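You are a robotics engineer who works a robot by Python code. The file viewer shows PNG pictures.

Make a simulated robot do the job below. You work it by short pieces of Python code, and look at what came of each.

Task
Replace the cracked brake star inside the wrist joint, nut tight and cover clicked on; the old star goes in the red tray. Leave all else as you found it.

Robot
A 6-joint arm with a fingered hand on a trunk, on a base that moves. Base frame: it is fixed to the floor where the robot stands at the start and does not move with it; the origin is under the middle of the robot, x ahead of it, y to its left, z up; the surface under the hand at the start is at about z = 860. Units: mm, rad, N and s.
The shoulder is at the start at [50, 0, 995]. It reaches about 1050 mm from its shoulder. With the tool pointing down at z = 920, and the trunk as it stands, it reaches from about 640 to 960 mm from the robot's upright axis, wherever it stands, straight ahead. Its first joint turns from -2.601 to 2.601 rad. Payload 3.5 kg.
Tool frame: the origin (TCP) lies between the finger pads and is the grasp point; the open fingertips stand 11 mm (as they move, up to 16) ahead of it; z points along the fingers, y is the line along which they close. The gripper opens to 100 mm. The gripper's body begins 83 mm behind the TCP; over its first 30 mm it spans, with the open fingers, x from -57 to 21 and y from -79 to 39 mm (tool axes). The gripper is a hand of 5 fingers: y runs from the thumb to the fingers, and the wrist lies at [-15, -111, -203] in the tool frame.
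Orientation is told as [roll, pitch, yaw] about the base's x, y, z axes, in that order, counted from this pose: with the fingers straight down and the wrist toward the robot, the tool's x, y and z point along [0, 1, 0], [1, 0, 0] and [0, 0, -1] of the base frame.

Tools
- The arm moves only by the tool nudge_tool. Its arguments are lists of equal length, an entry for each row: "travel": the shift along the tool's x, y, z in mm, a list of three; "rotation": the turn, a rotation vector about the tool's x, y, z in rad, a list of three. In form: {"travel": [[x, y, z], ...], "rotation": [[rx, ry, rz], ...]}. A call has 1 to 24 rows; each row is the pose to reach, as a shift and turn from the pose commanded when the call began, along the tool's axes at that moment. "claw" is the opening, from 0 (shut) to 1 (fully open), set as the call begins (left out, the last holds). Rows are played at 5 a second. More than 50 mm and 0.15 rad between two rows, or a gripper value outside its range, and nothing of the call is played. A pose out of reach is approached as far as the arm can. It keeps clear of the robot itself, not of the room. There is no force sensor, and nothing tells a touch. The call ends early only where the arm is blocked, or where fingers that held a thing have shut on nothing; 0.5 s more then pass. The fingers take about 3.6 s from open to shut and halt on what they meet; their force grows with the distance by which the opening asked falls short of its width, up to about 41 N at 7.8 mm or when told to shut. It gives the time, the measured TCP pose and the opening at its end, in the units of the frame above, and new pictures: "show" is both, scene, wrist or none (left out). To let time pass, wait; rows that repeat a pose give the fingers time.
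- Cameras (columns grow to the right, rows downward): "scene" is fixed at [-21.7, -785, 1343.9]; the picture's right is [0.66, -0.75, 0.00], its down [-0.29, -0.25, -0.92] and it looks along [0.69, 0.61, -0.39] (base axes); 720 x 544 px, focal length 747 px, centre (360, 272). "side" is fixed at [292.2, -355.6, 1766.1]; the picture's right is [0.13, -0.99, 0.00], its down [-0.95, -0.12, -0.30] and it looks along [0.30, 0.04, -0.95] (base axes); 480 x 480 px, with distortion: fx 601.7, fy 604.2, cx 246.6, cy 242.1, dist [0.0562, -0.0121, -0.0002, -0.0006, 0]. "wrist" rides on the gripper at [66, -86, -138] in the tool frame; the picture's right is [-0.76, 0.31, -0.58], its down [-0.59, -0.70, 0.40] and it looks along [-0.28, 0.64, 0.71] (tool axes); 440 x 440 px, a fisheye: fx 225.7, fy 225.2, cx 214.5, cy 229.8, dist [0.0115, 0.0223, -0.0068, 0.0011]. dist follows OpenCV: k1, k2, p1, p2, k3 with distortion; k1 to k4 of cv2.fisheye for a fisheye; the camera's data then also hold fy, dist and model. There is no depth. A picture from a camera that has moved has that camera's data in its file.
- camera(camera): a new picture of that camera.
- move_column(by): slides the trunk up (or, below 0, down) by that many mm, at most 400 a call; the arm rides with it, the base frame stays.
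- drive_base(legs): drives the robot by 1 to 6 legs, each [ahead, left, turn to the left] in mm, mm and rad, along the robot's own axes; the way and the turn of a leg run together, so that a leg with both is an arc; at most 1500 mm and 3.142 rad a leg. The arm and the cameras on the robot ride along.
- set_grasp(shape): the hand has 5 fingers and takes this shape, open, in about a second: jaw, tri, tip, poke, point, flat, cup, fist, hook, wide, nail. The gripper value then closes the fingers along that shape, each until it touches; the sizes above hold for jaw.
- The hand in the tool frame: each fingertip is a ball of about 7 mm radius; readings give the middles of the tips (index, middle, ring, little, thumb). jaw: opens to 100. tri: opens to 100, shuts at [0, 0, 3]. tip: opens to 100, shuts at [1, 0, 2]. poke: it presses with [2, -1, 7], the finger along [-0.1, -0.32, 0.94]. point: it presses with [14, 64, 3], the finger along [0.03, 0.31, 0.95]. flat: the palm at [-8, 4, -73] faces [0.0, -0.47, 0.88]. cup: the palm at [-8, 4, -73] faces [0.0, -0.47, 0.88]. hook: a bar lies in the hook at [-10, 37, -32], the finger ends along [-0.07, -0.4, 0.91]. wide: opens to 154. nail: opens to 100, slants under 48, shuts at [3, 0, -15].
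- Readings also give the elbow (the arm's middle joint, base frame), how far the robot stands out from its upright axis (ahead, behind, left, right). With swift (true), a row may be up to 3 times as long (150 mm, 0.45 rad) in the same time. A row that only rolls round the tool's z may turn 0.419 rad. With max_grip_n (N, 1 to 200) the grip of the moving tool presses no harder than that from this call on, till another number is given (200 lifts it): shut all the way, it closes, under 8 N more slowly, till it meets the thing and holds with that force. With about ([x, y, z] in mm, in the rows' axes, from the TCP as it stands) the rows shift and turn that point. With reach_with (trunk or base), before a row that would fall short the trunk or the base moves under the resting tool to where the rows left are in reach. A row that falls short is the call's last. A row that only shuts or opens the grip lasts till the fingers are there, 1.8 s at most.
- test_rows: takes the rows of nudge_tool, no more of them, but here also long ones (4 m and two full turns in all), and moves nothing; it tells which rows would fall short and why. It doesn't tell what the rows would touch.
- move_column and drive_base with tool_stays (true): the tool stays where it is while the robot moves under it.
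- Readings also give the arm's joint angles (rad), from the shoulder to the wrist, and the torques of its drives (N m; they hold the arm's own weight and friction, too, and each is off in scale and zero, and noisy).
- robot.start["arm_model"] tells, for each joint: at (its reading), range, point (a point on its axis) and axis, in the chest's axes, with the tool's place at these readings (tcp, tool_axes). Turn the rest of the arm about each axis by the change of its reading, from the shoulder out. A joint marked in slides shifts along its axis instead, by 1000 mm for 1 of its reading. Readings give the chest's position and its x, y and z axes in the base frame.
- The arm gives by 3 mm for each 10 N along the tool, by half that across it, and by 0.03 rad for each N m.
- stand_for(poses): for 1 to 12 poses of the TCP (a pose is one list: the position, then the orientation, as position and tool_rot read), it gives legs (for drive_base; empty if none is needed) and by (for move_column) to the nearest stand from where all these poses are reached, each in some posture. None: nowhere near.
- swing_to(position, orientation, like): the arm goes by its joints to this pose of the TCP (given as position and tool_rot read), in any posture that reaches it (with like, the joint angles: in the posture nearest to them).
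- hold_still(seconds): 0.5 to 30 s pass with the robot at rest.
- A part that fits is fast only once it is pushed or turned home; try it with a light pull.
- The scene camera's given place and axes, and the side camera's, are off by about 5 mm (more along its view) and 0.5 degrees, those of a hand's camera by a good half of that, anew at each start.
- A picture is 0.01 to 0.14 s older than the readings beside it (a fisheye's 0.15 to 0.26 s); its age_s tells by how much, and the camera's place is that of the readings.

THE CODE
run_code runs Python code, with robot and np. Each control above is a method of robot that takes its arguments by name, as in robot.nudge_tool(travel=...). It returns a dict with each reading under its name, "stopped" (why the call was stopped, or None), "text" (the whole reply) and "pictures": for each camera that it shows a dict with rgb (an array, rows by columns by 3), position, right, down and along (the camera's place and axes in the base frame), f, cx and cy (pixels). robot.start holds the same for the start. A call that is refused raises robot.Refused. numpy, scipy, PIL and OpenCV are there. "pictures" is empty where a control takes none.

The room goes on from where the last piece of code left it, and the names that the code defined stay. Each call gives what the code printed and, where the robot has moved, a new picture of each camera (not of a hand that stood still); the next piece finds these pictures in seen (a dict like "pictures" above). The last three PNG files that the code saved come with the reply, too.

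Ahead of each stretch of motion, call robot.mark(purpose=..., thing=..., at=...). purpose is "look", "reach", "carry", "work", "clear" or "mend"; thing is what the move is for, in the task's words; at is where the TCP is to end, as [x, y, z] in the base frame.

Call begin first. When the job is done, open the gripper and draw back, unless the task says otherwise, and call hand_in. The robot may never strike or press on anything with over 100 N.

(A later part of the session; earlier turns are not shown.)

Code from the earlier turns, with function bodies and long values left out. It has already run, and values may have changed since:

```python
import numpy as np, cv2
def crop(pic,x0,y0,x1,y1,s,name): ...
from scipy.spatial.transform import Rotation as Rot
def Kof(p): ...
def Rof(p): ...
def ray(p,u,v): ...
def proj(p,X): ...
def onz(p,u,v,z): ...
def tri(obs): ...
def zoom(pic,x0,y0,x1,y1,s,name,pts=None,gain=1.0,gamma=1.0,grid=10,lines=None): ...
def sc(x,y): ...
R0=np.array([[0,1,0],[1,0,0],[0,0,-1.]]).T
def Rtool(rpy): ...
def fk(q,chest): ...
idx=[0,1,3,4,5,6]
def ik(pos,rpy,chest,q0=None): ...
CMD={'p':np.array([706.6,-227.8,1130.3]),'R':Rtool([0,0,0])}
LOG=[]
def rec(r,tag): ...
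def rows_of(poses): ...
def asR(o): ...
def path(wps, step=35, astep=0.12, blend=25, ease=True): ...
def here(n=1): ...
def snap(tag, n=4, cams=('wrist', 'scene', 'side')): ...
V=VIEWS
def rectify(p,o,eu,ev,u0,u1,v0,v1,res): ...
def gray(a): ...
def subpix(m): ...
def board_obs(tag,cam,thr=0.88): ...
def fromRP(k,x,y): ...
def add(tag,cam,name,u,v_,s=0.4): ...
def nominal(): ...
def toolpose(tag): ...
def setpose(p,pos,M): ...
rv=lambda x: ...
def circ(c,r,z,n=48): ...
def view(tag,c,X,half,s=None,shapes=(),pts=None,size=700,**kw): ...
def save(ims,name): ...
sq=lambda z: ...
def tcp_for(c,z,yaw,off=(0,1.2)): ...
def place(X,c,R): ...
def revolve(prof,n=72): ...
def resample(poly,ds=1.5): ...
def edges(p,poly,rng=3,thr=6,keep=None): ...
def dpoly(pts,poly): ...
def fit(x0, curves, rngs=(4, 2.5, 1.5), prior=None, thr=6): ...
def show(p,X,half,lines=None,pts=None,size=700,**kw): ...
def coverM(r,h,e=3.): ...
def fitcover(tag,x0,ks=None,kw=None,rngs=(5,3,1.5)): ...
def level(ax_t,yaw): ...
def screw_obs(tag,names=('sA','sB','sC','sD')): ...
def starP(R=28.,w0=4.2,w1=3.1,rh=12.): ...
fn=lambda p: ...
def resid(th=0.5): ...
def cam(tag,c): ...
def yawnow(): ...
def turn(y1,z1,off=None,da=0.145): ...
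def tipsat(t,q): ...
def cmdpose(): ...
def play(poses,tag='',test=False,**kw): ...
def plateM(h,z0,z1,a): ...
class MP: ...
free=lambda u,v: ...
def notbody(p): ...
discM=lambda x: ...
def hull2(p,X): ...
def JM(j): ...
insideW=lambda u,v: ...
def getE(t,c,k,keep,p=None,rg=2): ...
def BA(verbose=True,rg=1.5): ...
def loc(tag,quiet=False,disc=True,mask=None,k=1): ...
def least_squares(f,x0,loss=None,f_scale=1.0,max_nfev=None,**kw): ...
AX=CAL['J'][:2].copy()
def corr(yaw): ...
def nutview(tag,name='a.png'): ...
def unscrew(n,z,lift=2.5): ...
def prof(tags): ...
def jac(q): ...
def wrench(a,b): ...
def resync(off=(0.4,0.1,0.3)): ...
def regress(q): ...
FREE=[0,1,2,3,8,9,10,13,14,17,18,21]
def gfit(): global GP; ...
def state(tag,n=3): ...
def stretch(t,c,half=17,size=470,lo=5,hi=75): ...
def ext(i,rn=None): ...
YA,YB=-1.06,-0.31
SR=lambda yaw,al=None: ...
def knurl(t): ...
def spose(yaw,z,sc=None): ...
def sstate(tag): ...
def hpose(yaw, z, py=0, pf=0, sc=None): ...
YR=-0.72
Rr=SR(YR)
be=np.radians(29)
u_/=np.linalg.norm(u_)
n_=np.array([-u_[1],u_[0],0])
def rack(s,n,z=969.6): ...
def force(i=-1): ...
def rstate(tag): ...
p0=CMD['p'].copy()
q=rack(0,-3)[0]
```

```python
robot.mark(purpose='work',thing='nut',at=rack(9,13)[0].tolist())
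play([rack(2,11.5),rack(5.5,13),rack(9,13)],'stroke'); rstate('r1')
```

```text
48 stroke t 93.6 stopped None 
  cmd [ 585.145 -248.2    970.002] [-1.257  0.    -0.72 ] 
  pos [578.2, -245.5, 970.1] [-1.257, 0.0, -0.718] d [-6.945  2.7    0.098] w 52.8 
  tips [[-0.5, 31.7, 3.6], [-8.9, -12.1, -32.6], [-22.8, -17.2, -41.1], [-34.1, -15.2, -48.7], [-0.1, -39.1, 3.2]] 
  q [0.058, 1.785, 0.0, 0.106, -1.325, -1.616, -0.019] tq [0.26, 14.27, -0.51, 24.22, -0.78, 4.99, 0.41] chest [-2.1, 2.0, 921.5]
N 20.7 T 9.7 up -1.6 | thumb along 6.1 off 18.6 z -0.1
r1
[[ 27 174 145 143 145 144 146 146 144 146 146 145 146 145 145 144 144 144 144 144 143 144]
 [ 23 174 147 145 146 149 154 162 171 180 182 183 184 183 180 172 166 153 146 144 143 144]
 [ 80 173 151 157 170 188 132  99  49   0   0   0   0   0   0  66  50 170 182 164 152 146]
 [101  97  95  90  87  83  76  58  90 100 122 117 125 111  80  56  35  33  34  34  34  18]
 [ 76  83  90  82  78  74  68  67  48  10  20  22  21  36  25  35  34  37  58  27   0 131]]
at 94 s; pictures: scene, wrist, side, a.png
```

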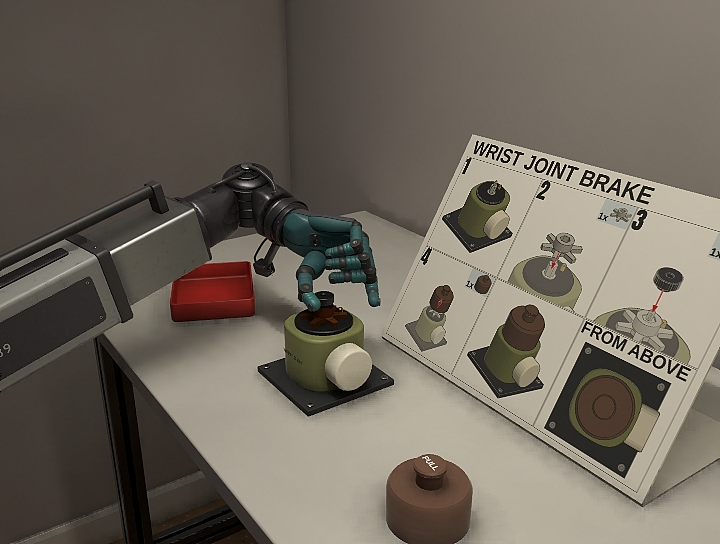

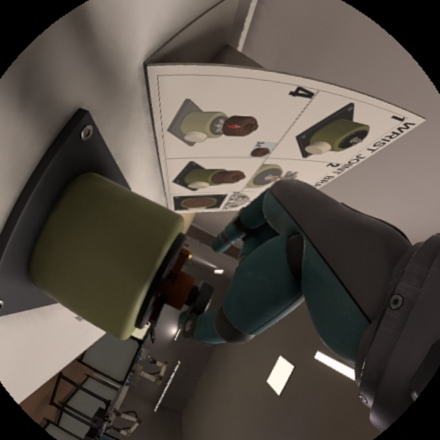

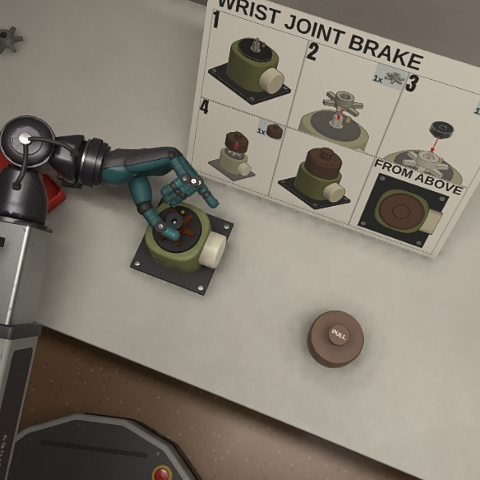

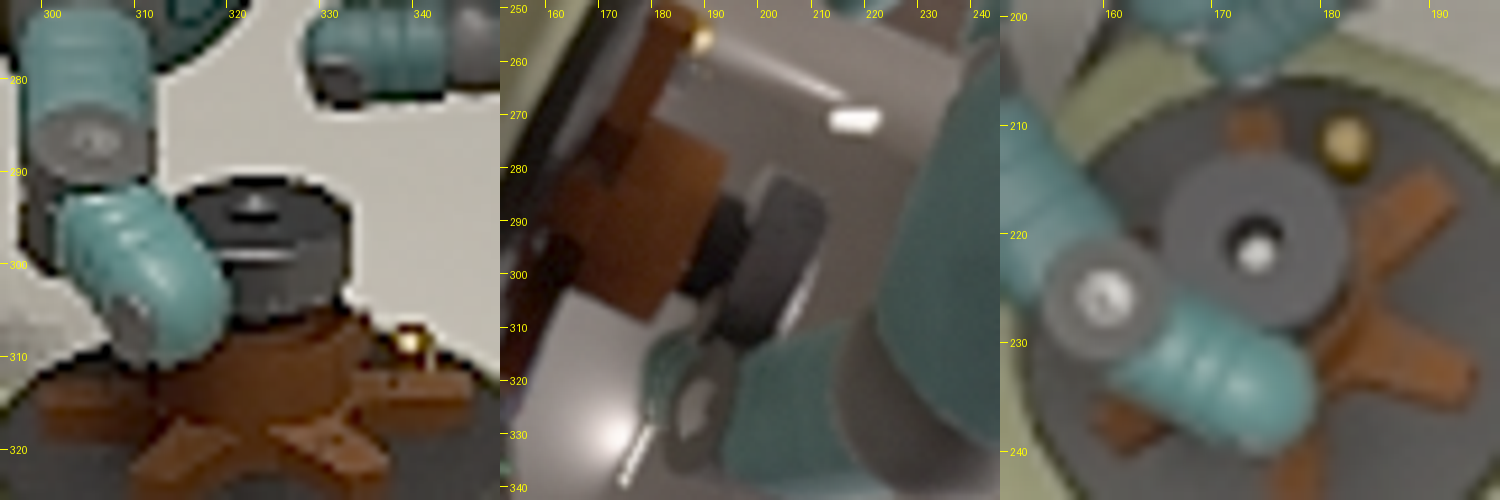

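```python
play([rack(8,13,966.5),rack(6.5,13,963),rack(6,13,960.5)],'drag down'); rstate('r2')
```

```text
49 drag down t 94.7 stopped None 
  cmd [ 585.718 -245.255  960.902] [-1.257  0.    -0.72 ] 
  pos [580.1, -245.8, 962.8] [-1.258, 0.002, -0.717] d [-5.618 -0.545  1.898] w 53.2 
  tips [[-0.5, 31.7, 3.6], [-8.9, -12.1, -32.6], [-22.8, -17.2, -41.1], [-34.1, -15.2, -48.7], [-6.3, -39.7, 3.2]] 
  q [0.054, 1.772, 0.0, 0.106, -1.323, -1.614, -0.009] tq [-1.91, 12.6, -0.46, 19.96, 0.42, 3.92, 0.59] chest [-2.2, 1.6, 921.6]
N 16.9 T 4.9 up -6.1 | thumb along 7.2 off 18.2 z -1.3
r2
[[ 35  95 155 144 143 144 143 145 144 146 145 145 146 145 145 144 144 144 153 166 180 182]
 [ 37  86 162 145 146 148 153 161 170 180 182 182 183 183 180 174 166 154 148 146 146 146]
 [ 39  77 165 157 168 185 132 117  47   0   0   0   0   0   0  66  50 171 182 164 151 146]
 [ 89  91  90  88  87  68  21  72  93 100 122 117 124 108  79  56  38  33  32  35  34  15]
 [ 89 108 102  92  84  78  73  74  41  11  20  22  20  37  26  31  34  36  56  26   0 130]]
at 95 s; pictures: scene, wrist, side, a.png
```

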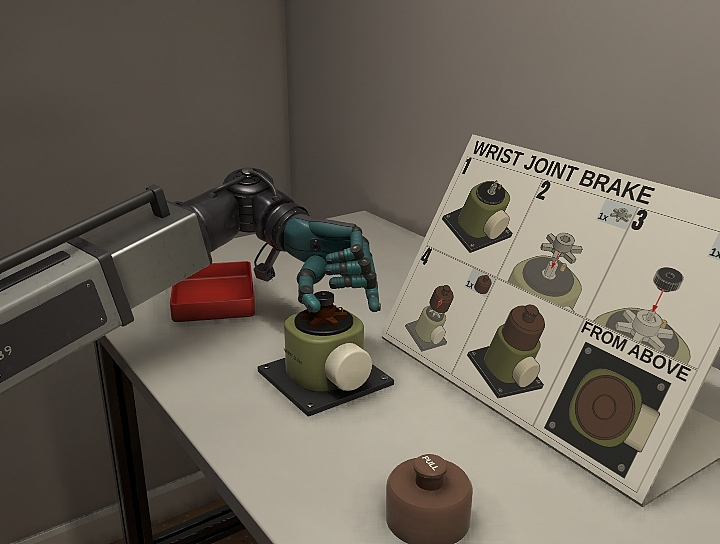

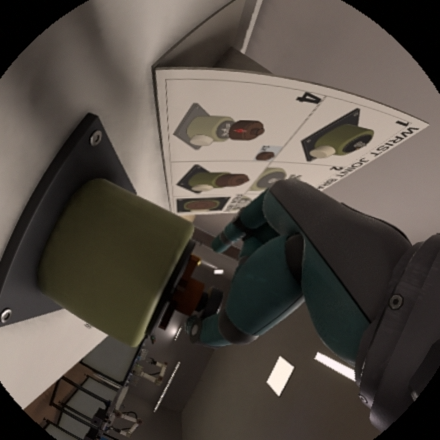

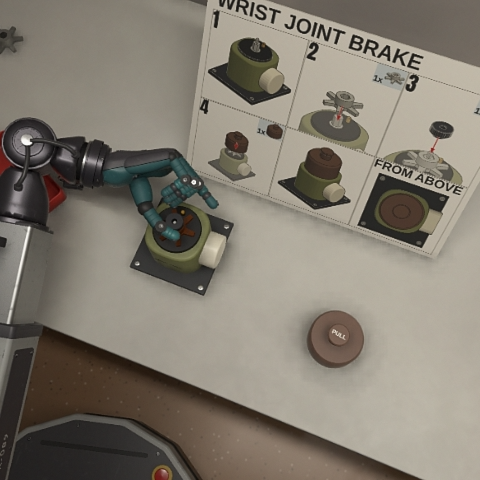

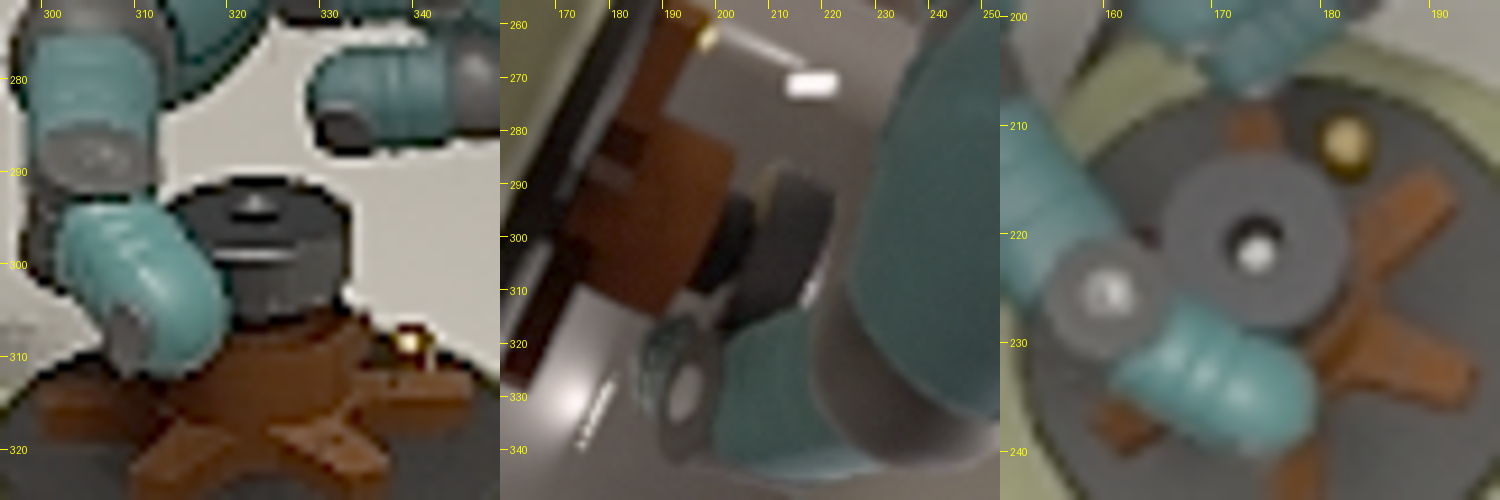

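```python
play([rack(5.5,10,960.5),rack(5,6.5,960.5)],'ease'); rstate('r3')
```

```text
50 ease t 95.5 stopped None 
  cmd [ 579.529 -243.031  960.902] [-1.257  0.    -0.72 ] 
  pos [575.7, -243.8, 961.1] [-1.258, 0.004, -0.717] d [-3.829 -0.769  0.198] w 52.0 
  tips [[-0.5, 31.7, 3.6], [-8.9, -12.1, -32.6], [-22.8, -17.2, -41.1], [-34.1, -15.2, -48.7], [0.3, -36.1, 3.0]] 
  q [0.052, 1.773, 0.0, 0.099, -1.323, -1.614, -0.01] tq [-3.16, 13.06, -0.6, 14.98, 0.27, 2.22, 0.51] chest [-2.4, 0.7, 920.4]
N 11.0 T 0.6 up -5.1 | thumb along 6.6 off 18.8 z -9.1
r3
[[153 143 143 144 145 144 144 146 145 145 146 146 144 146 173  41   0  12  16  16  15   9]
 [160 146 145 146 146 149 156 161 171 180 182 183 182 184 190 178  77   0   1   0   0  58]
 [166 146 148 158 170 187 132 101  48   0   0   0   0   0   0  74  78 176 224 202 187 168]
 [ 68  22   4   9   1  22  41  76  91  99 122 117 124 109  73  57  37  33  33  34  34  16]
 [ 84  84  88  89  89  77   0  11  17  19  19  23  25  27  30  32  35  36  56  28   0   3]]
at 96 s; pictures: scene, wrist, side, a.png
```

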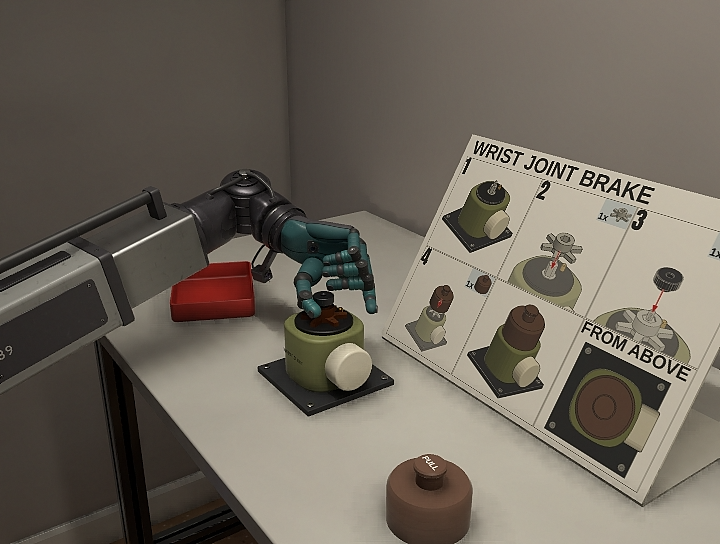

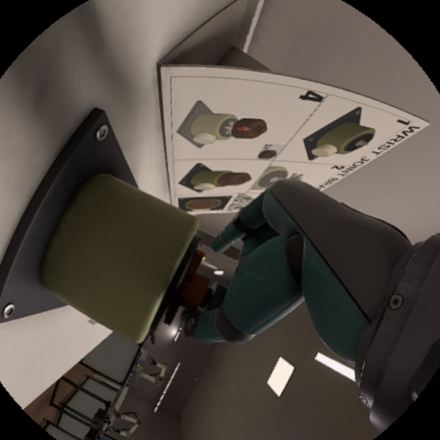

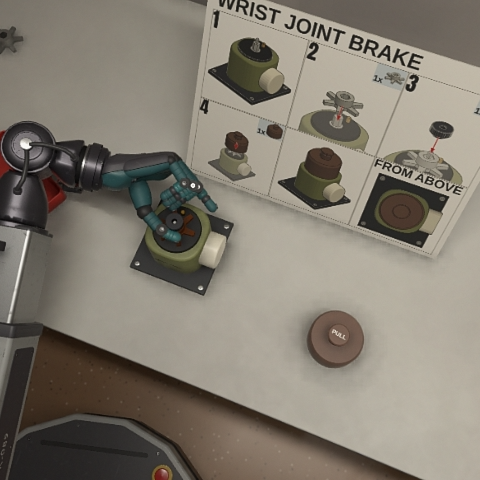

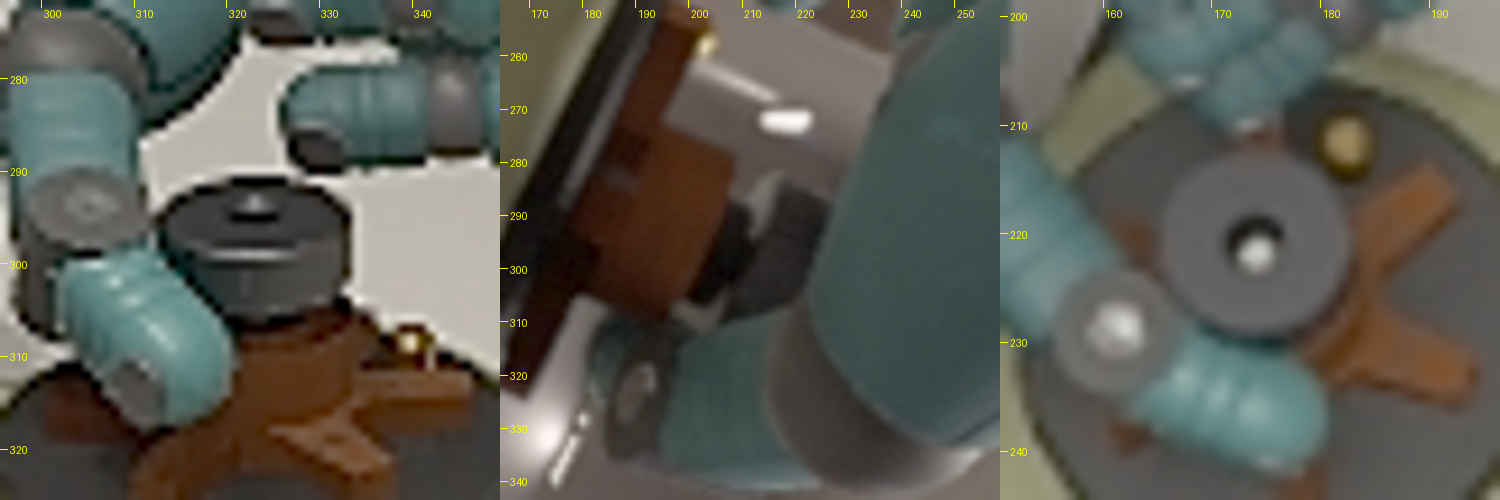

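```python
play([rack(4,0,962),rack(1,-3,966),rack(-3,-2,969.6),rack(-4,5),rack(-4,13),rack(-4,20),rack(-4,24)],'thumb on'); rstate('r4')
play([rack(1,25),rack(6,25),rack(10,25)],'stroke'); rstate('r5')
save([view(t,'side',[*AX,968],32,gamma=0.6,size=600) for t in('r4','r5')],'b.png')
```

```text
51 thumb on t 97.4 stopped None 
  cmd [ 598.427 -237.542  970.002] [-1.257  0.    -0.72 ] 
  pos [588.5, -241.6, 967.7] [-1.259, -0.001, -0.707] d [-9.927 -4.058 -2.302] w 55.5 
  tips [[-0.5, 31.7, 3.6], [-8.9, -12.1, -32.6], [-22.8, -17.2, -41.1], [-34.1, -15.2, -48.7], [-0.3, -47.7, 4.2]] 
  q [0.044, 1.777, 0.0, 0.113, -1.328, -1.614, -0.01] tq [-6.87, 17.32, -0.25, 33.38, -0.92, 5.86, 0.51] chest [-2.2, 0.8, 920.7]
N 27.4 T -2.7 up 4.0 | thumb along -2.7 off 17.7 z -2.8
r4
[[ 80 162 144 144 142 146 144 145 144 144 144 144 145 146 145 144 145 143 143 143 144 144]
 [157 152 145 144 145 149 154 162 171 180 183 183 182 182 180 172 165 153 146 145 144 144]
 [178 148 148 157 170 185 133 101  48   0   0   0   0   0   0  66  51 171 182 164 152 146]
 [ 89  86  66   0   0  29  35  68  92  98 120 115 114 108  75  58  40  38  35  35  34  16]
 [ 72  67  59  59  29  18  23  25  23  26  26  28  30  31  33  36  39  39  63  17   0 111]]
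52 stroke t 98.5 stopped None 
  cmd [ 596.733 -251.475  970.002] [-1.257  0.    -0.72 ] 
  pos [589.1, -247.3, 969.1] [-1.258, -0.004, -0.719] d [-7.633  4.175 -0.902] w 68.9 
  tips [[-0.5, 31.7, 3.6], [-8.9, -12.1, -32.6], [-22.8, -17.2, -41.1], [-34.1, -15.2, -48.7], [1.3, -51.1, 2.3]] 
  q [0.059, 1.778, 0.0, 0.115, -1.325, -1.613, -0.009] tq [2.28, 17.9, -0.62, 32.19, -2.03, 6.81, 0.14] chest [-2.4, 2.1, 920.1]
N 28.3 T 14.7 up 4.4 | thumb along -1.1 off 17.9 z -2.9
r5
[[ 56  16  24 173 146 145 144 146 145 146 146 146 144 144 143 144 144 142 143 143 143 142]
 [  0   0  96 158 146 147 154 162 172 180 183 184 183 184 180 172 164 153 146 144 143 143]
 [ 43   0 168 161 166 187 132 100  48   0   0   0   0   0   0  65  50 169 180 164 151 145]
 [ 96  90  82  94  12  16  34  75  91  99 121 117 115 110  75  57  37  33  32  36  36  16]
 [ 81  76  71  66  60  58  28  18  21  23  24  25  28  28  30  34  35  35  58  26   0 111]]
at 100 s; pictures: scene, wrist, side, a.png, b.png
```

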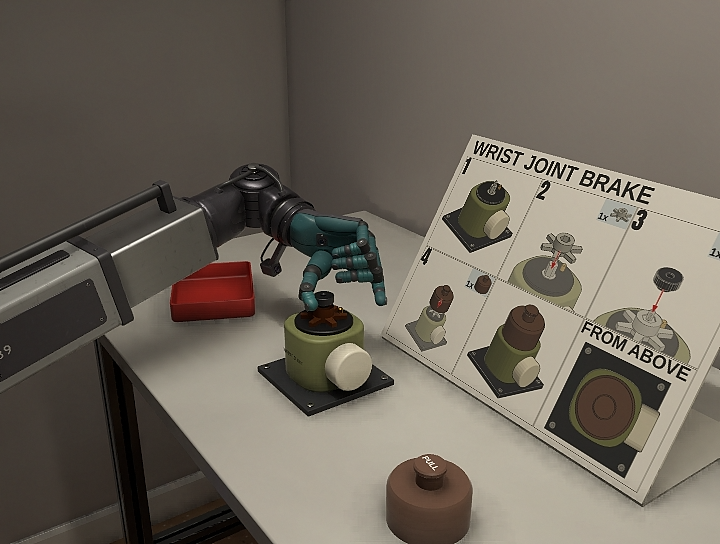

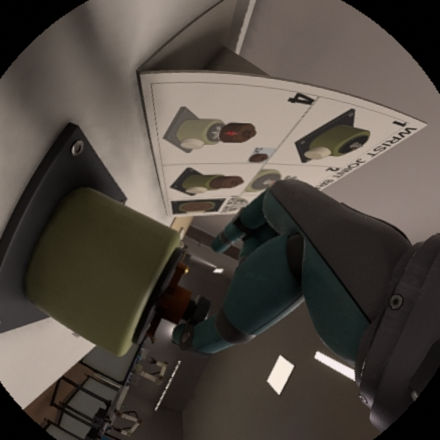

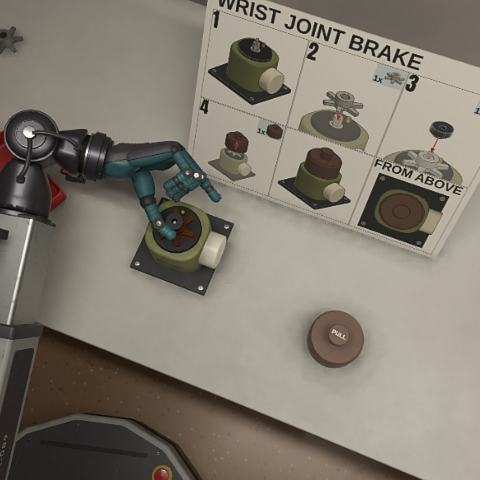

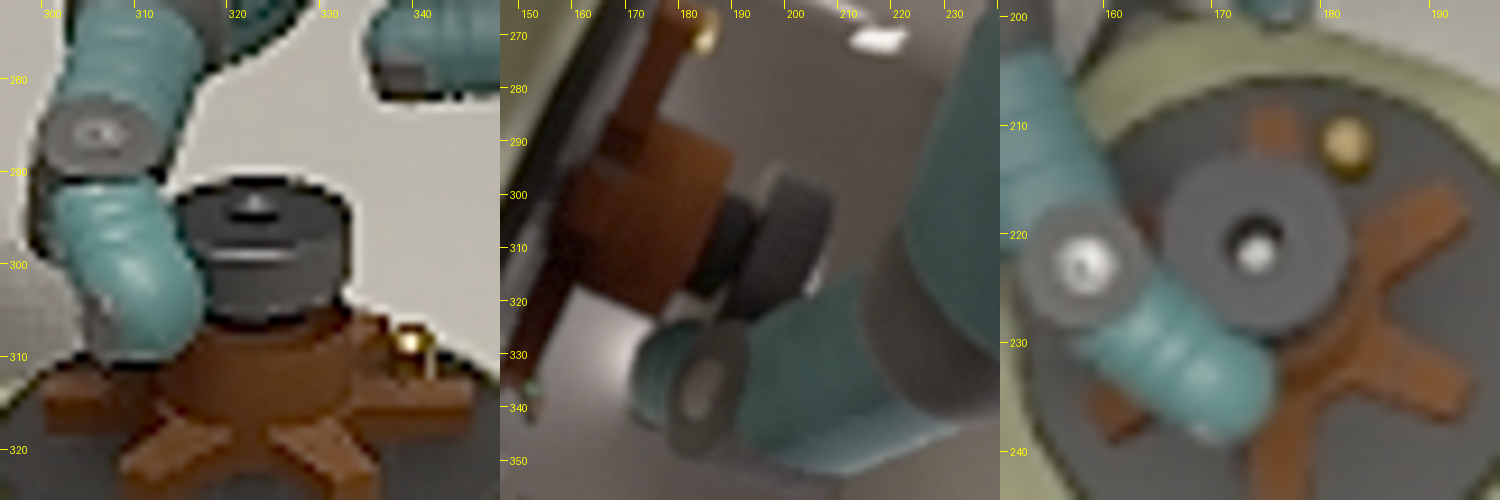

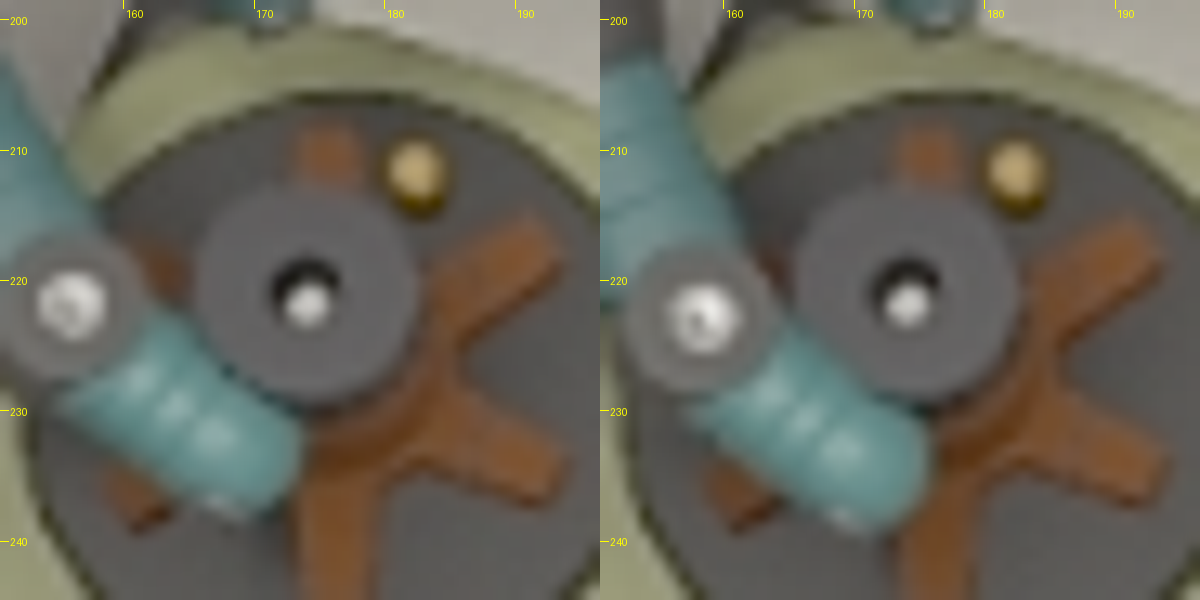

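```python
SC=np.array([0.4,0.3,4.2])
robot.mark(purpose='mend',thing='nut',at=spose(YA,969.6)[0].tolist())
play([rack(5,19),rack(1,11),rack(-1,3),rack(-1,-4,970)]+[spose(y,970,SC+[0,dy,0]) for y,dy in((-0.76,-7),(-0.88,-2),(-1.0,0))]+[spose(YA,969.6)],'back')
play(here(3),'pinch',claw=0.0,max_grip_n=200)
sstate('a0')
play([hpose(YA+d,969.6,py,pf) for d,py,pf in((0,-4,0),(0.01,-9,-1),(0.03,-13,-2))],'press'); sstate('a1')
```

```text
53 back t 102.5 stopped None 
  cmd [ 569.378 -217.337  971.278] [-1.257  0.    -1.06 ] 
  pos [569.5, -218.4, 971.3] [-1.258, -0.004, -1.06] d [ 0.122 -1.063  0.022] w 46.9 
  tips [[-0.5, 31.7, 3.6], [-8.9, -12.1, -32.6], [-22.8, -17.2, -41.1], [-34.1, -15.2, -48.7], [0.5, -32.2, 3.5]] 
  q [0.047, 1.768, 0.0, 0.162, -1.382, -1.948, 0.077] tq [-2.44, 17.93, -0.82, 3.93, -0.88, 0.16, 0.09] chest [-0.2, -0.4, 919.9]
54 pinch t 105.2 stopped None 
  cmd [ 569.378 -217.337  971.278] [-1.257  0.    -1.06 ] 
  pos [568.4, -218.1, 971.2] [-1.258, -0.003, -1.061] d [-0.978 -0.763 -0.078] w 19.7 
  tips [[0.3, 17.6, 2.3], [-8.1, -15.8, -43.9], [-22.9, -20.0, -50.6], [-31.9, -18.1, -60.6], [0.8, -14.7, 1.9]] 
  q [0.047, 1.768, 0.0, 0.162, -1.381, -1.951, 0.077] tq [-1.18, 18.05, -0.68, 9.36, -1.19, 1.6, 0.08] chest [-0.5, -0.0, 919.9]
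nut mid in tool [0.942 0.851 2.992] hand-cmd (tool) [-0.252 -0.547  1.3  ]
54 pinch dtau [ 1.27  0.13  4.   -0.3   1.39  0.04] F(tool) [-0.8  5.5 -1.5] M(base) [-0.01 -0.    0.1 ] M axis 0.08
a0
[[ 72  65  73 139 123 125 125 131 132 133 136 138 140 141 141 141 143 141 142 143 143 143]
 [ 85  79  48 104 129 128 133 141 152 162 168 173 173 175 175 168 163 152 146 144 143 143]
 [ 87  80  67  98 153 159 100  89  44   0   0   0   0   0   0  64  48 167 180 164 150 147]
 [ 57   7  22  20   7  27  42  74  90  97 119 115 124 108  79  55  34  24  21  26  62  63]
 [ 61  76   0  15  17  26  24  26  26  26  27  28  28  29  30  30  32  30  46  19  13  33]]
55 press t 106.3 stopped None 
  cmd [ 564.334 -205.067  971.278] [-1.257  0.    -1.03 ] 
  pos [564.1, -210.5, 970.7] [-1.256, -0.003, -1.025] d [-0.234 -5.433 -0.578] w 22.0 
  tips [[-0.7, 26.3, 3.3], [-7.9, -14.9, -49.4], [-22.8, -20.8, -54.5], [-32.0, -16.8, -62.6], [1.6, -5.7, -1.5]] 
  q [0.026, 1.772, 0.0, 0.15, -1.381, -1.934, 0.07] tq [-5.74, 18.27, -0.68, 7.49, -1.08, -0.38, 0.01] chest [0.8, -0.1, 920.2]
nut mid in tool [0.719 8.823 3.035] hand-cmd (tool) [-0.577  4.476  3.161]
55 press dtau [-3.29  0.67  2.02 -0.19 -0.6  -0.03] F(tool) [-1.2 -4.5 -5.1] M(base) [-0.    0.03 -0.22] M axis -0.25
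a1
[[ 86  70 106 160 147 143 145 145 145 145 145 145 145 145 144 144 144 142 143 143 143 144]
 [ 89  79  57 133 156 149 155 163 172 181 183 183 184 183 180 172 166 153 146 145 144 150]
 [ 90  84  72  44 189 190 121 101  49   0   0   0   0   0   0  66  51 171 182 164 154 168]
 [ 35  15  24  19  10  28  31  75  90  97 120 116 114 107  80  56  34  26  21  26  59  60]
 [ 63  88   0  16  18  27  26  27  25  26  28  29  31  30  33  32  33  31  51   9   0   9]]
at 106 s; pictures: scene, wrist, side, a.png
```

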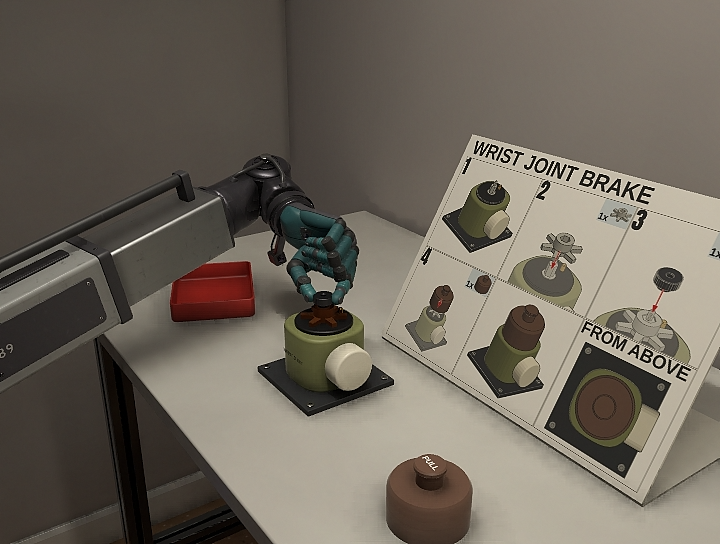

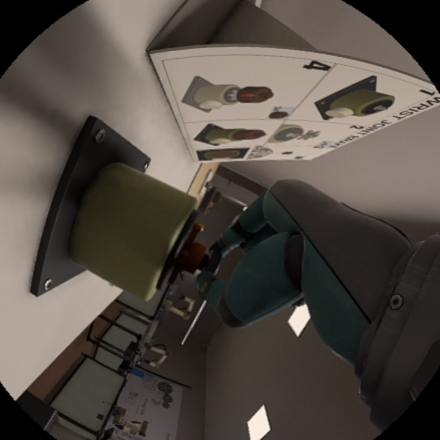

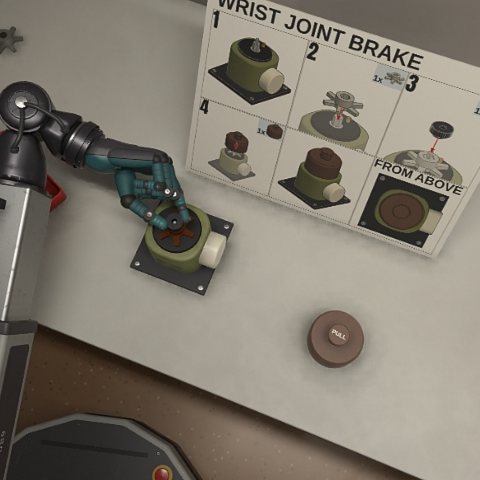

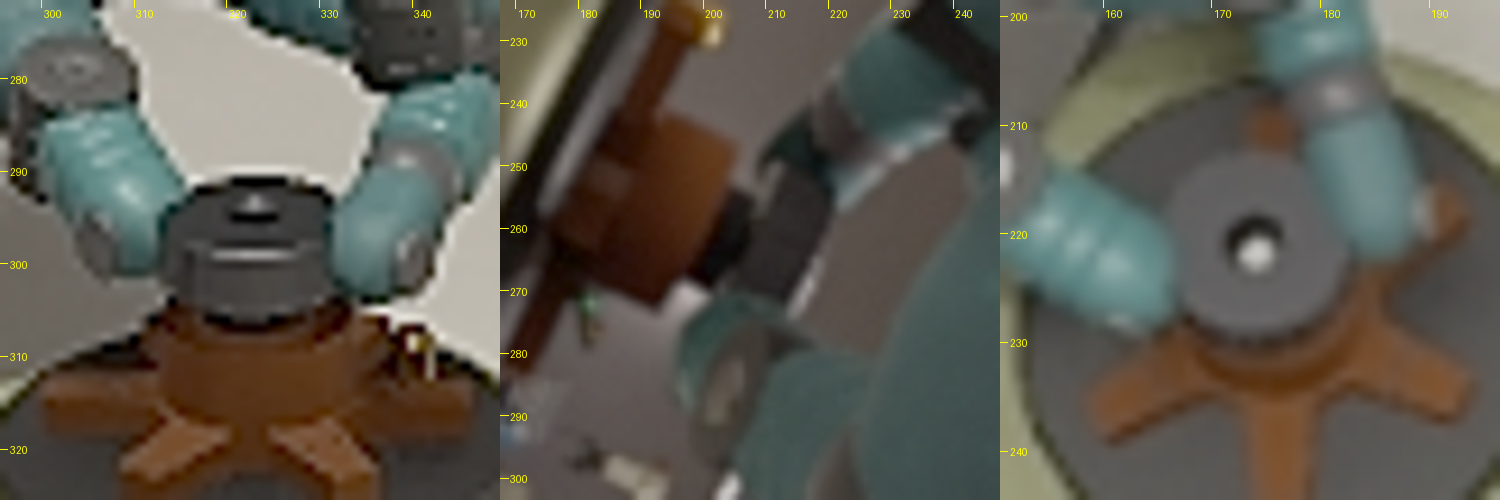

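```python
PH=np.arctan2(0.47,0.88)
FR=lambda yaw,roll=0.,ph=None: Rot.from_euler('z',yaw).as_matrix()@Rot.from_euler('x',roll).as_matrix()@Rtool([0,-(PH if ph is None else ph),0])
print(FR(0)@[0,-0.47,0.88])
VC=np.array([33,15,-75.])
def fpose(yaw,z,vc=None,roll=0.): R=FR(yaw,roll); return (np.array([*AX,z])-R@(VC if vc is None else vc),R)
q=[0.05,1.8,0,0.15,-1.3,-1.9,1.4]
for yaw in np.arange(-2.6,-1.3,0.15):
    p,R=fpose(yaw,969); q,ok=ik(p,Rot.from_matrix(R@R0.T).as_euler('xyz'),[0,0,920.5],q); print(round(yaw,2),ok,q[idx].round(2),(p+R@[-15,-111,-203]).round(),(p+R@[66,-86,-138]).round())
robot.mark(purpose='mend',thing='nut',at=fpose(-2.3,969)[0].tolist())
play([hpose(YA+0.03,969.6,-8,0),hpose(YA+0.03,969.6,-3,0),hpose(YA+0.03,970,0,0),spose(YA+0.03,972),spose(YA+0.04,982),spose(YA+0.06,1005),spose(YA+0.08,1028),spose(YA+0.08,1038)],'let go',claw=0.6)
rec(robot.set_grasp(shape='flat'),'flat'); v=snap('f0',n=2)
F_=FR(0); print((np.array(LOG[-1]['r']['fingertips'])@F_.T).round(1),F_@[-8,4,-73])
save([view('f0',c,CMD['p']+CMD['R']@[0,10,-70],110,gamma=0.7) for c in('scene','side')],'a.png')
```

```text
[-0.     0.    -0.998]
-2.6 False [ 0.14  1.73  0.17 -1.08 -2.44  1.85] [ 688.  -90. 1023.] [ 685. -187.  977.]
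-2.45 False [ 0.12  1.73  0.15 -1.12 -2.33  1.76] [ 668.  -73. 1023.] [ 679. -169.  977.]
-2.3 False [ 0.1   1.74  0.13 -1.15 -2.21  1.69] [ 645.  -60. 1023.] [ 670. -153.  977.]
-2.15 False [ 0.09  1.75  0.1  -1.17 -2.09  1.61] [ 620.  -50. 1023.] [ 659. -138.  977.]
-2.0 True [ 0.08  1.76  0.07 -1.17 -1.96  1.54] [ 594.  -44. 1023.] [ 646. -125.  977.]
-1.85 True [ 0.08  1.77  0.05 -1.17 -1.83  1.47] [ 567.  -41. 1023.] [ 631. -114.  977.]
-1.7 True [ 0.09  1.78  0.02 -1.15 -1.69  1.4 ] [ 541.  -43. 1023.] [ 614. -106.  977.]
-1.55 False [ 0.1   1.79 -0.   -1.12 -1.55  1.32] [ 515.  -49. 1023.] [ 597. -100.  977.]
-1.4 False [ 0.13  1.8  -0.03 -1.07 -1.4   1.23] [ 490.  -59. 1023.] [578. -97. 977.]
56 let go t 108.5 stopped None 
  cmd [ 569.196 -217.086 1039.678] [-1.257  0.    -0.98 ] 
  pos [568.1, -217.6, 1038.0] [-1.253, 0.002, -0.985] d [-1.096 -0.514 -1.678] w 63.0 
  tips [[-0.8, 36.9, 4.3], [-8.1, -11.7, -33.4], [-24.8, -16.7, -40.5], [-33.5, -16.2, -48.1], [0.7, -38.2, 3.4]] 
  q [0.035, 1.878, 0.0, 0.164, -1.403, -1.906, -0.051] tq [-2.71, 17.38, -0.54, 8.24, -1.03, 0.29, -0.03] chest [-1.7, 0.3, 920.4]
57 flat t 109.4 stopped None 
  cmd [ 569.196 -217.086 1039.678] [-1.257  0.    -0.98 ] 
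  pos [568.0, -217.5, 1038.1] [-1.256, 0.001, -0.986] d [-1.196 -0.414 -1.578] w 0.2 
  tips [[10.3, 90.3, -24.7], [-9.3, 94.0, -13.8], [-33.2, 88.1, -20.0], [-54.0, 66.5, -31.6], [48.0, 52.2, -42.8]] 
  q [0.035, 1.878, 0.0, 0.164, -1.403, -1.906, -0.051] tq [-2.72, 17.32, -0.83, 8.44, -1.01, 0.47, 0.11] chest [-1.7, 0.3, 920.4]
[[ 68.   10.3  64.3]
 [ 76.4  -9.3  56.5]
 [ 68.3 -33.2  59.1]
 [ 43.8 -54.   59.2]
 [ 25.9  48.   62.3]] [-30.863  -8.     66.276]
at 109 s; pictures: scene, wrist, side, a.png
```

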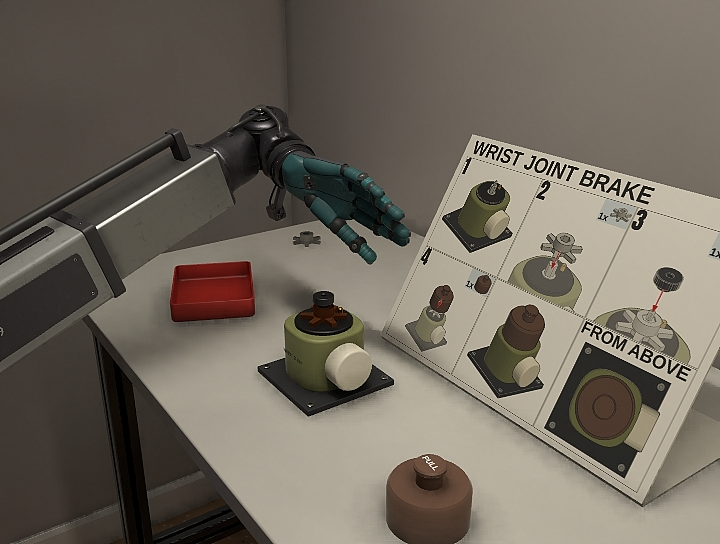

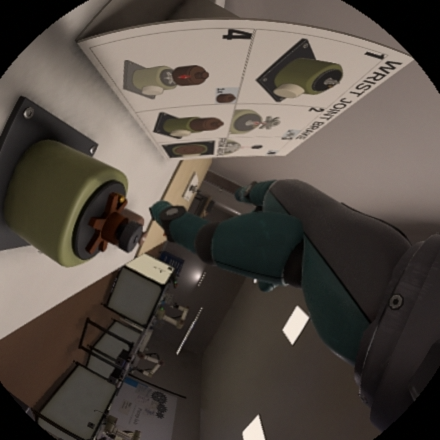

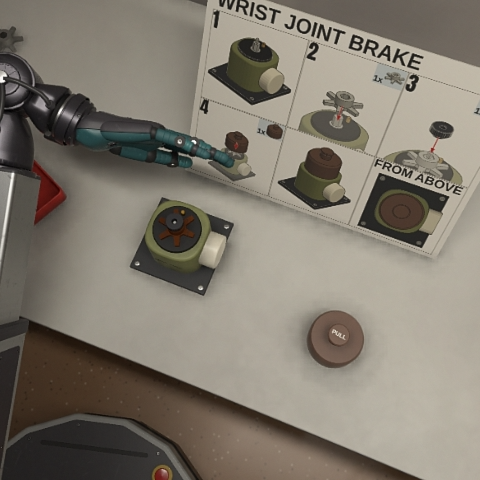

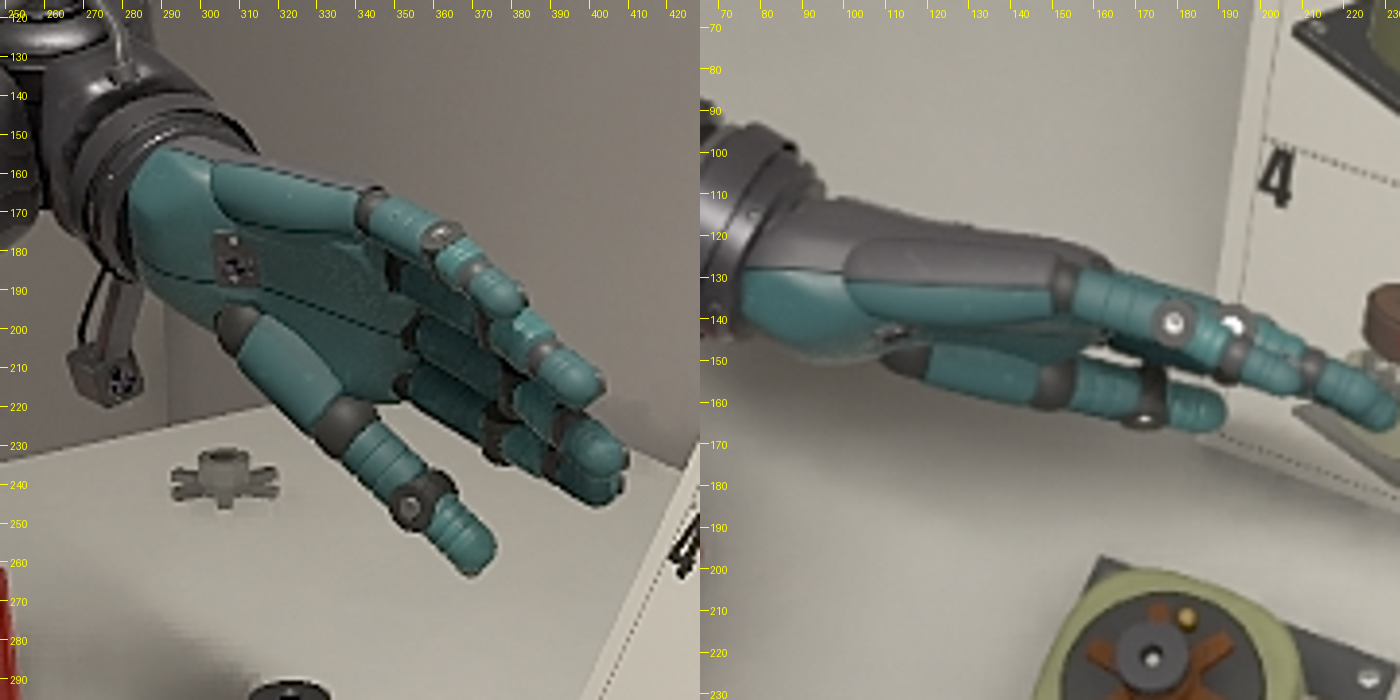

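```python
p,R=toolpose('f0'); cs,cd,cw=cam('f0','scene'),cam('f0','side'),cam('f0','wrist')
tof=lambda X:F_@(R.T@(X-p))
for n,a,b,c in (('CMC',(308.5,200),(115,150),(292,255)),('MCP',(336.5,225),(150.5,153.5),(207,242)),('IP',(357,243),(174,158.5),(174,219)),('tip',(370,256.5),(187,162),(158,211))):
    X,e=tri([(cs,*a),(cd,*b),(cw,*c)]); print('thumb',n,tof(X).round(1),e)
for n,a in (('MCP',(353,214)),('PIP',(376,228.5)),('DIP',(389,234)),('tip',(402,240)),('palm edge',(347,219))):
    o,d=ray(cs,*a); print('index',n,[tof(o+d*t).round(1).tolist() for t in [ (hh-tof(o)[2])/(tof(o+d)-tof(o))[2] for hh in(64,70,76,82)]])
zoom(V['f0']['scene'],295,165,415,270,10,'a.png',gamma=0.55); zoom(V['f0']['wrist'],140,165,340,315,6,'b.png',gamma=0.5)
```

```text
thumb CMC [-70.4   9.4  65.7] [4.8, 2.2, 4.4]
thumb MCP [-27.9  24.8  53.1] [7.7, 12.5, 19.7]
thumb IP [ 1.6 40.6 48. ] [12.4, 16.3, 28.2]
thumb tip [19.4 51.  43.6] [15.3, 18.9, 33.6]
index MCP [[-2.1, -2.0, 64.0], [-6.8, 3.6, 70.0], [-11.4, 9.2, 76.0], [-16.0, 14.7, 82.0]]
index PIP [[31.5, 6.1, 64.0], [27.2, 11.8, 70.0], [22.9, 17.5, 76.0], [18.6, 23.1, 82.0]]
index DIP [[50.2, 6.6, 64.0], [46.1, 12.2, 70.0], [42.0, 17.9, 76.0], [37.9, 23.6, 82.0]]
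index tip [[68.5, 7.7, 64.0], [64.6, 13.4, 70.0], [60.8, 19.1, 76.0], [56.9, 24.8, 82.0]]
index palm edge [[-11.8, 9.5, 64.0], [-16.5, 15.2, 70.0], [-21.3, 20.9, 76.0], [-26.0, 26.5, 82.0]]
at 109 s; pictures: a.png, b.png
```

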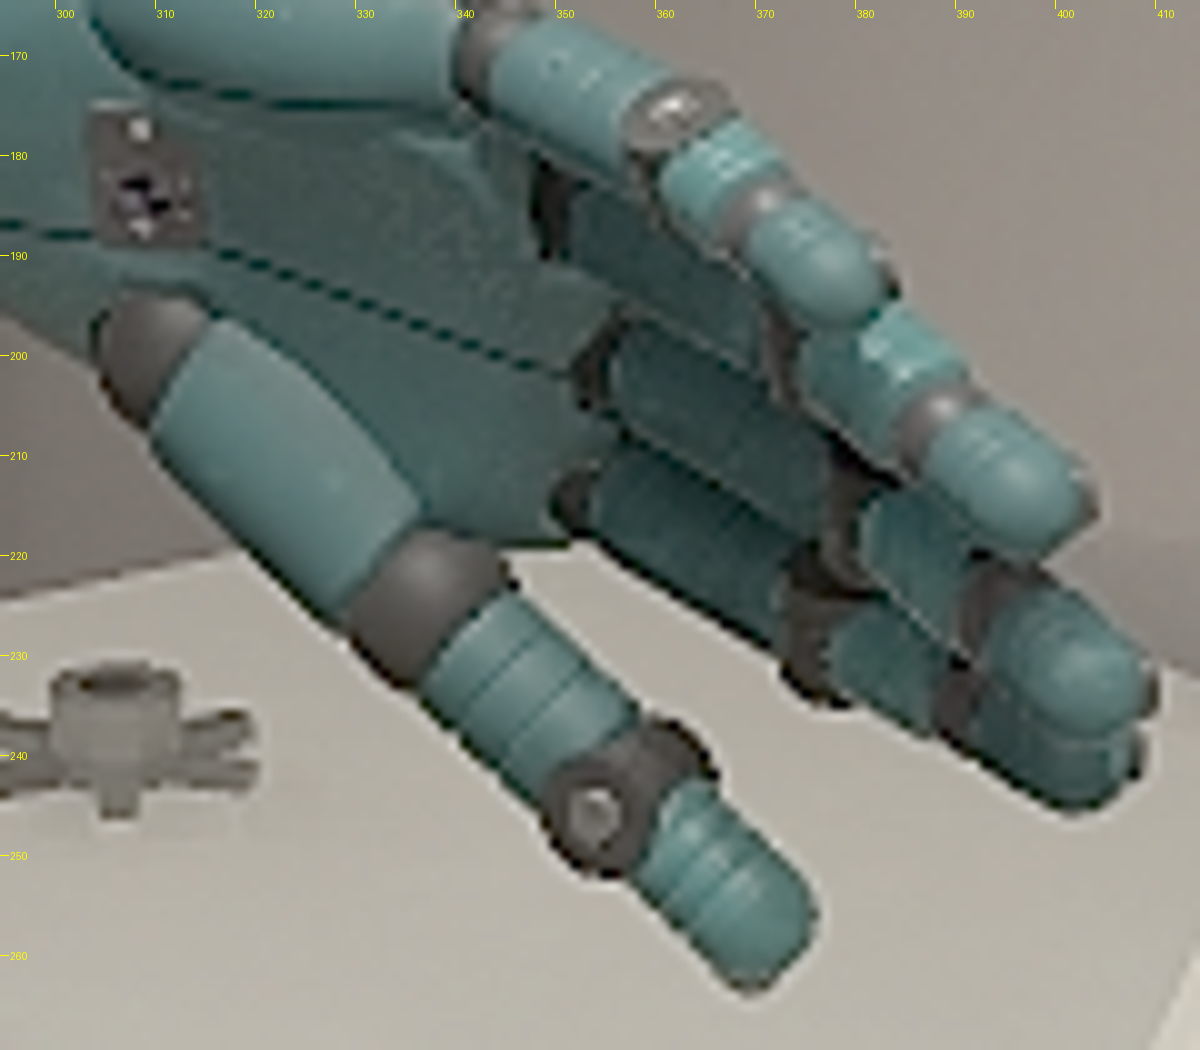

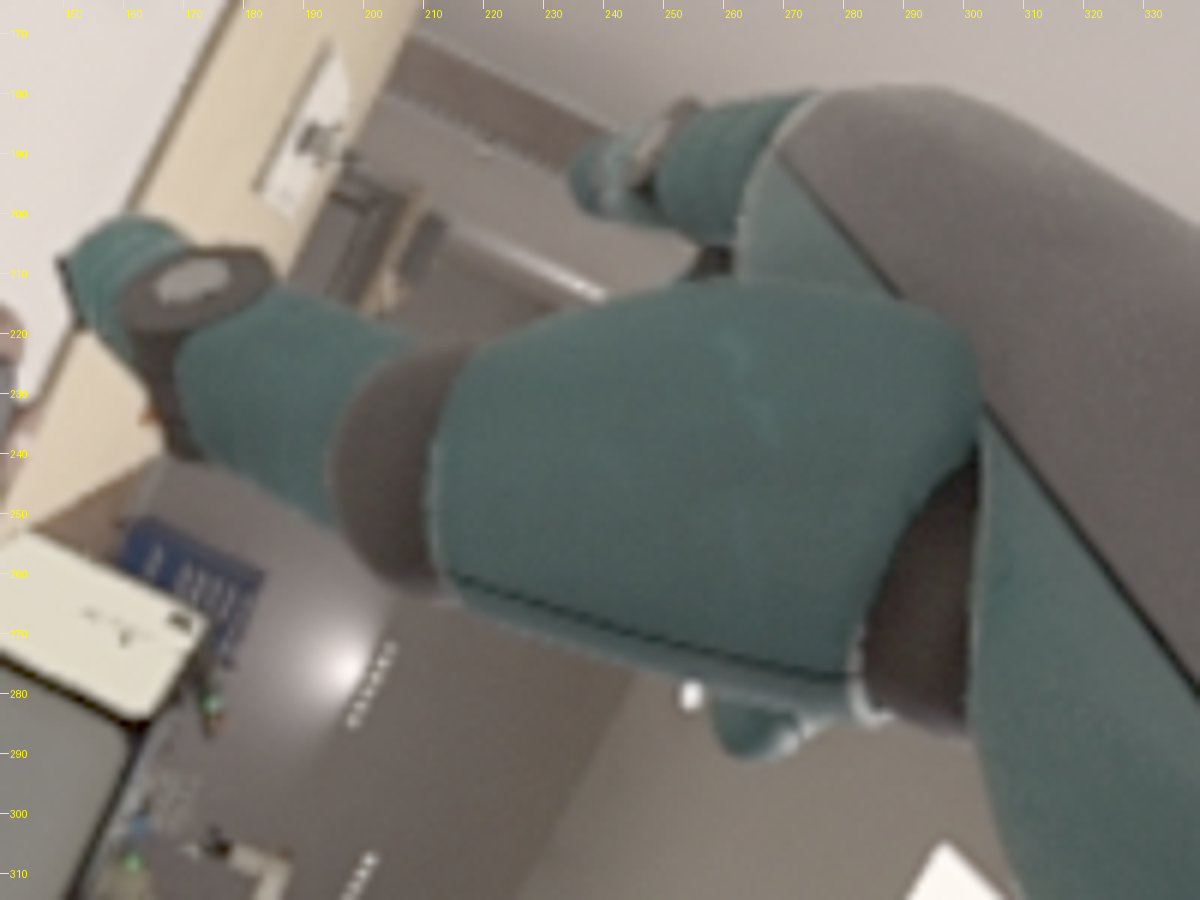

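```python
PH2=PH+0.12
def FR2(yaw,roll): return Rot.from_euler('z',yaw).as_matrix()@Rot.from_euler('x',roll).as_matrix()@Rtool([0,-PH2,0])
def vpose(yaw,z,a,b,h,roll=0.15):
    R=FR2(yaw,roll); return (np.array([*AX,z])-R@(F_.T@np.array([a,b,h],float)),R)
g=vpose(-1.95,1000,22,29,68)
pp=path([g],astep=0.14); print(len(pp),play(pp,test=True))
tipsT=np.array(LOG[-1]['r']['fingertips']); print(np.array([np.r_[(p+tipsT@R.T)[:,2].min(),(p+tipsT@R.T)[:,0].max(),p+R@[66,-86,-138]] for p,R in pp]).round())
play(pp+pp[-1:],'palm down'); FREE.append(len(LOG)-1); v=snap('f1',n=3)
print((np.array(LOG[-1]['r']['fingertips'])@F_.T).round(1))
save([view('f1','scene',[*AX,1000],75,gamma=0.6,size=1000)],'a.png'); save([view('f1','side',[AX[0]+10,AX[1]+25,1000],85,gamma=0.6,size=1000)],'b.png')
```

```text
13 every row is in reach
fingertips at the last pose, as now bent (base frame): [[531.0, -257.0, 1000.0], [510.0, -258.0, 989.0], [492.0, -241.0, 987.0], [482.0, -212.0, 982.0], [582.0, -231.0, 998.0]]
[[1007.  645.  651.  -62. 1017.]
 [1008.  646.  657.  -65. 1012.]
 [1008.  646.  663.  -67. 1008.]
 [1009.  644.  667.  -70. 1006.]
 [1010.  640.  671.  -72. 1004.]
 [1010.  636.  673.  -74. 1002.]
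 [1010.  630.  675.  -76. 1001.]
 [1010.  622.  675.  -78. 1001.]
 [1008.  614.  673.  -80. 1001.]
 [1006.  605.  671.  -81. 1000.]
 [1001.  595.  667.  -81. 1000.]
 [ 988.  587.  663.  -82. 1000.]
 [ 982.  583.  661.  -82.  999.]]
58 palm down t 112.5 stopped None 
  cmd [ 554.32  -200.029  926.309] [ 0.182 -0.603 -2.054] 
  pos [553.7, -200.0, 925.9] [0.187, -0.602, -2.055] d [-0.62   0.029 -0.409] w 0.2 
  tips [[11.8, 92.7, -26.6], [-10.1, 102.1, -21.6], [-32.5, 93.3, -27.0], [-54.8, 72.9, -38.0], [40.5, 55.8, -45.0]] 
  q [-0.005, 1.756, 0.0, 0.082, -1.307, -1.943, 1.649] tq [-2.55, 14.91, -0.7, 5.2, -1.09, 0.18, -0.03] chest [-1.8, 0.3, 920.4]
[[ 69.2  11.8  67.1]
 [ 79.9 -10.1  67.2]
 [ 69.6 -32.5  67.8]
 [ 46.4 -54.8  67.9]
 [ 28.   40.5  66. ]]
at 112 s; pictures: scene, wrist, side, a.png, b.png
```

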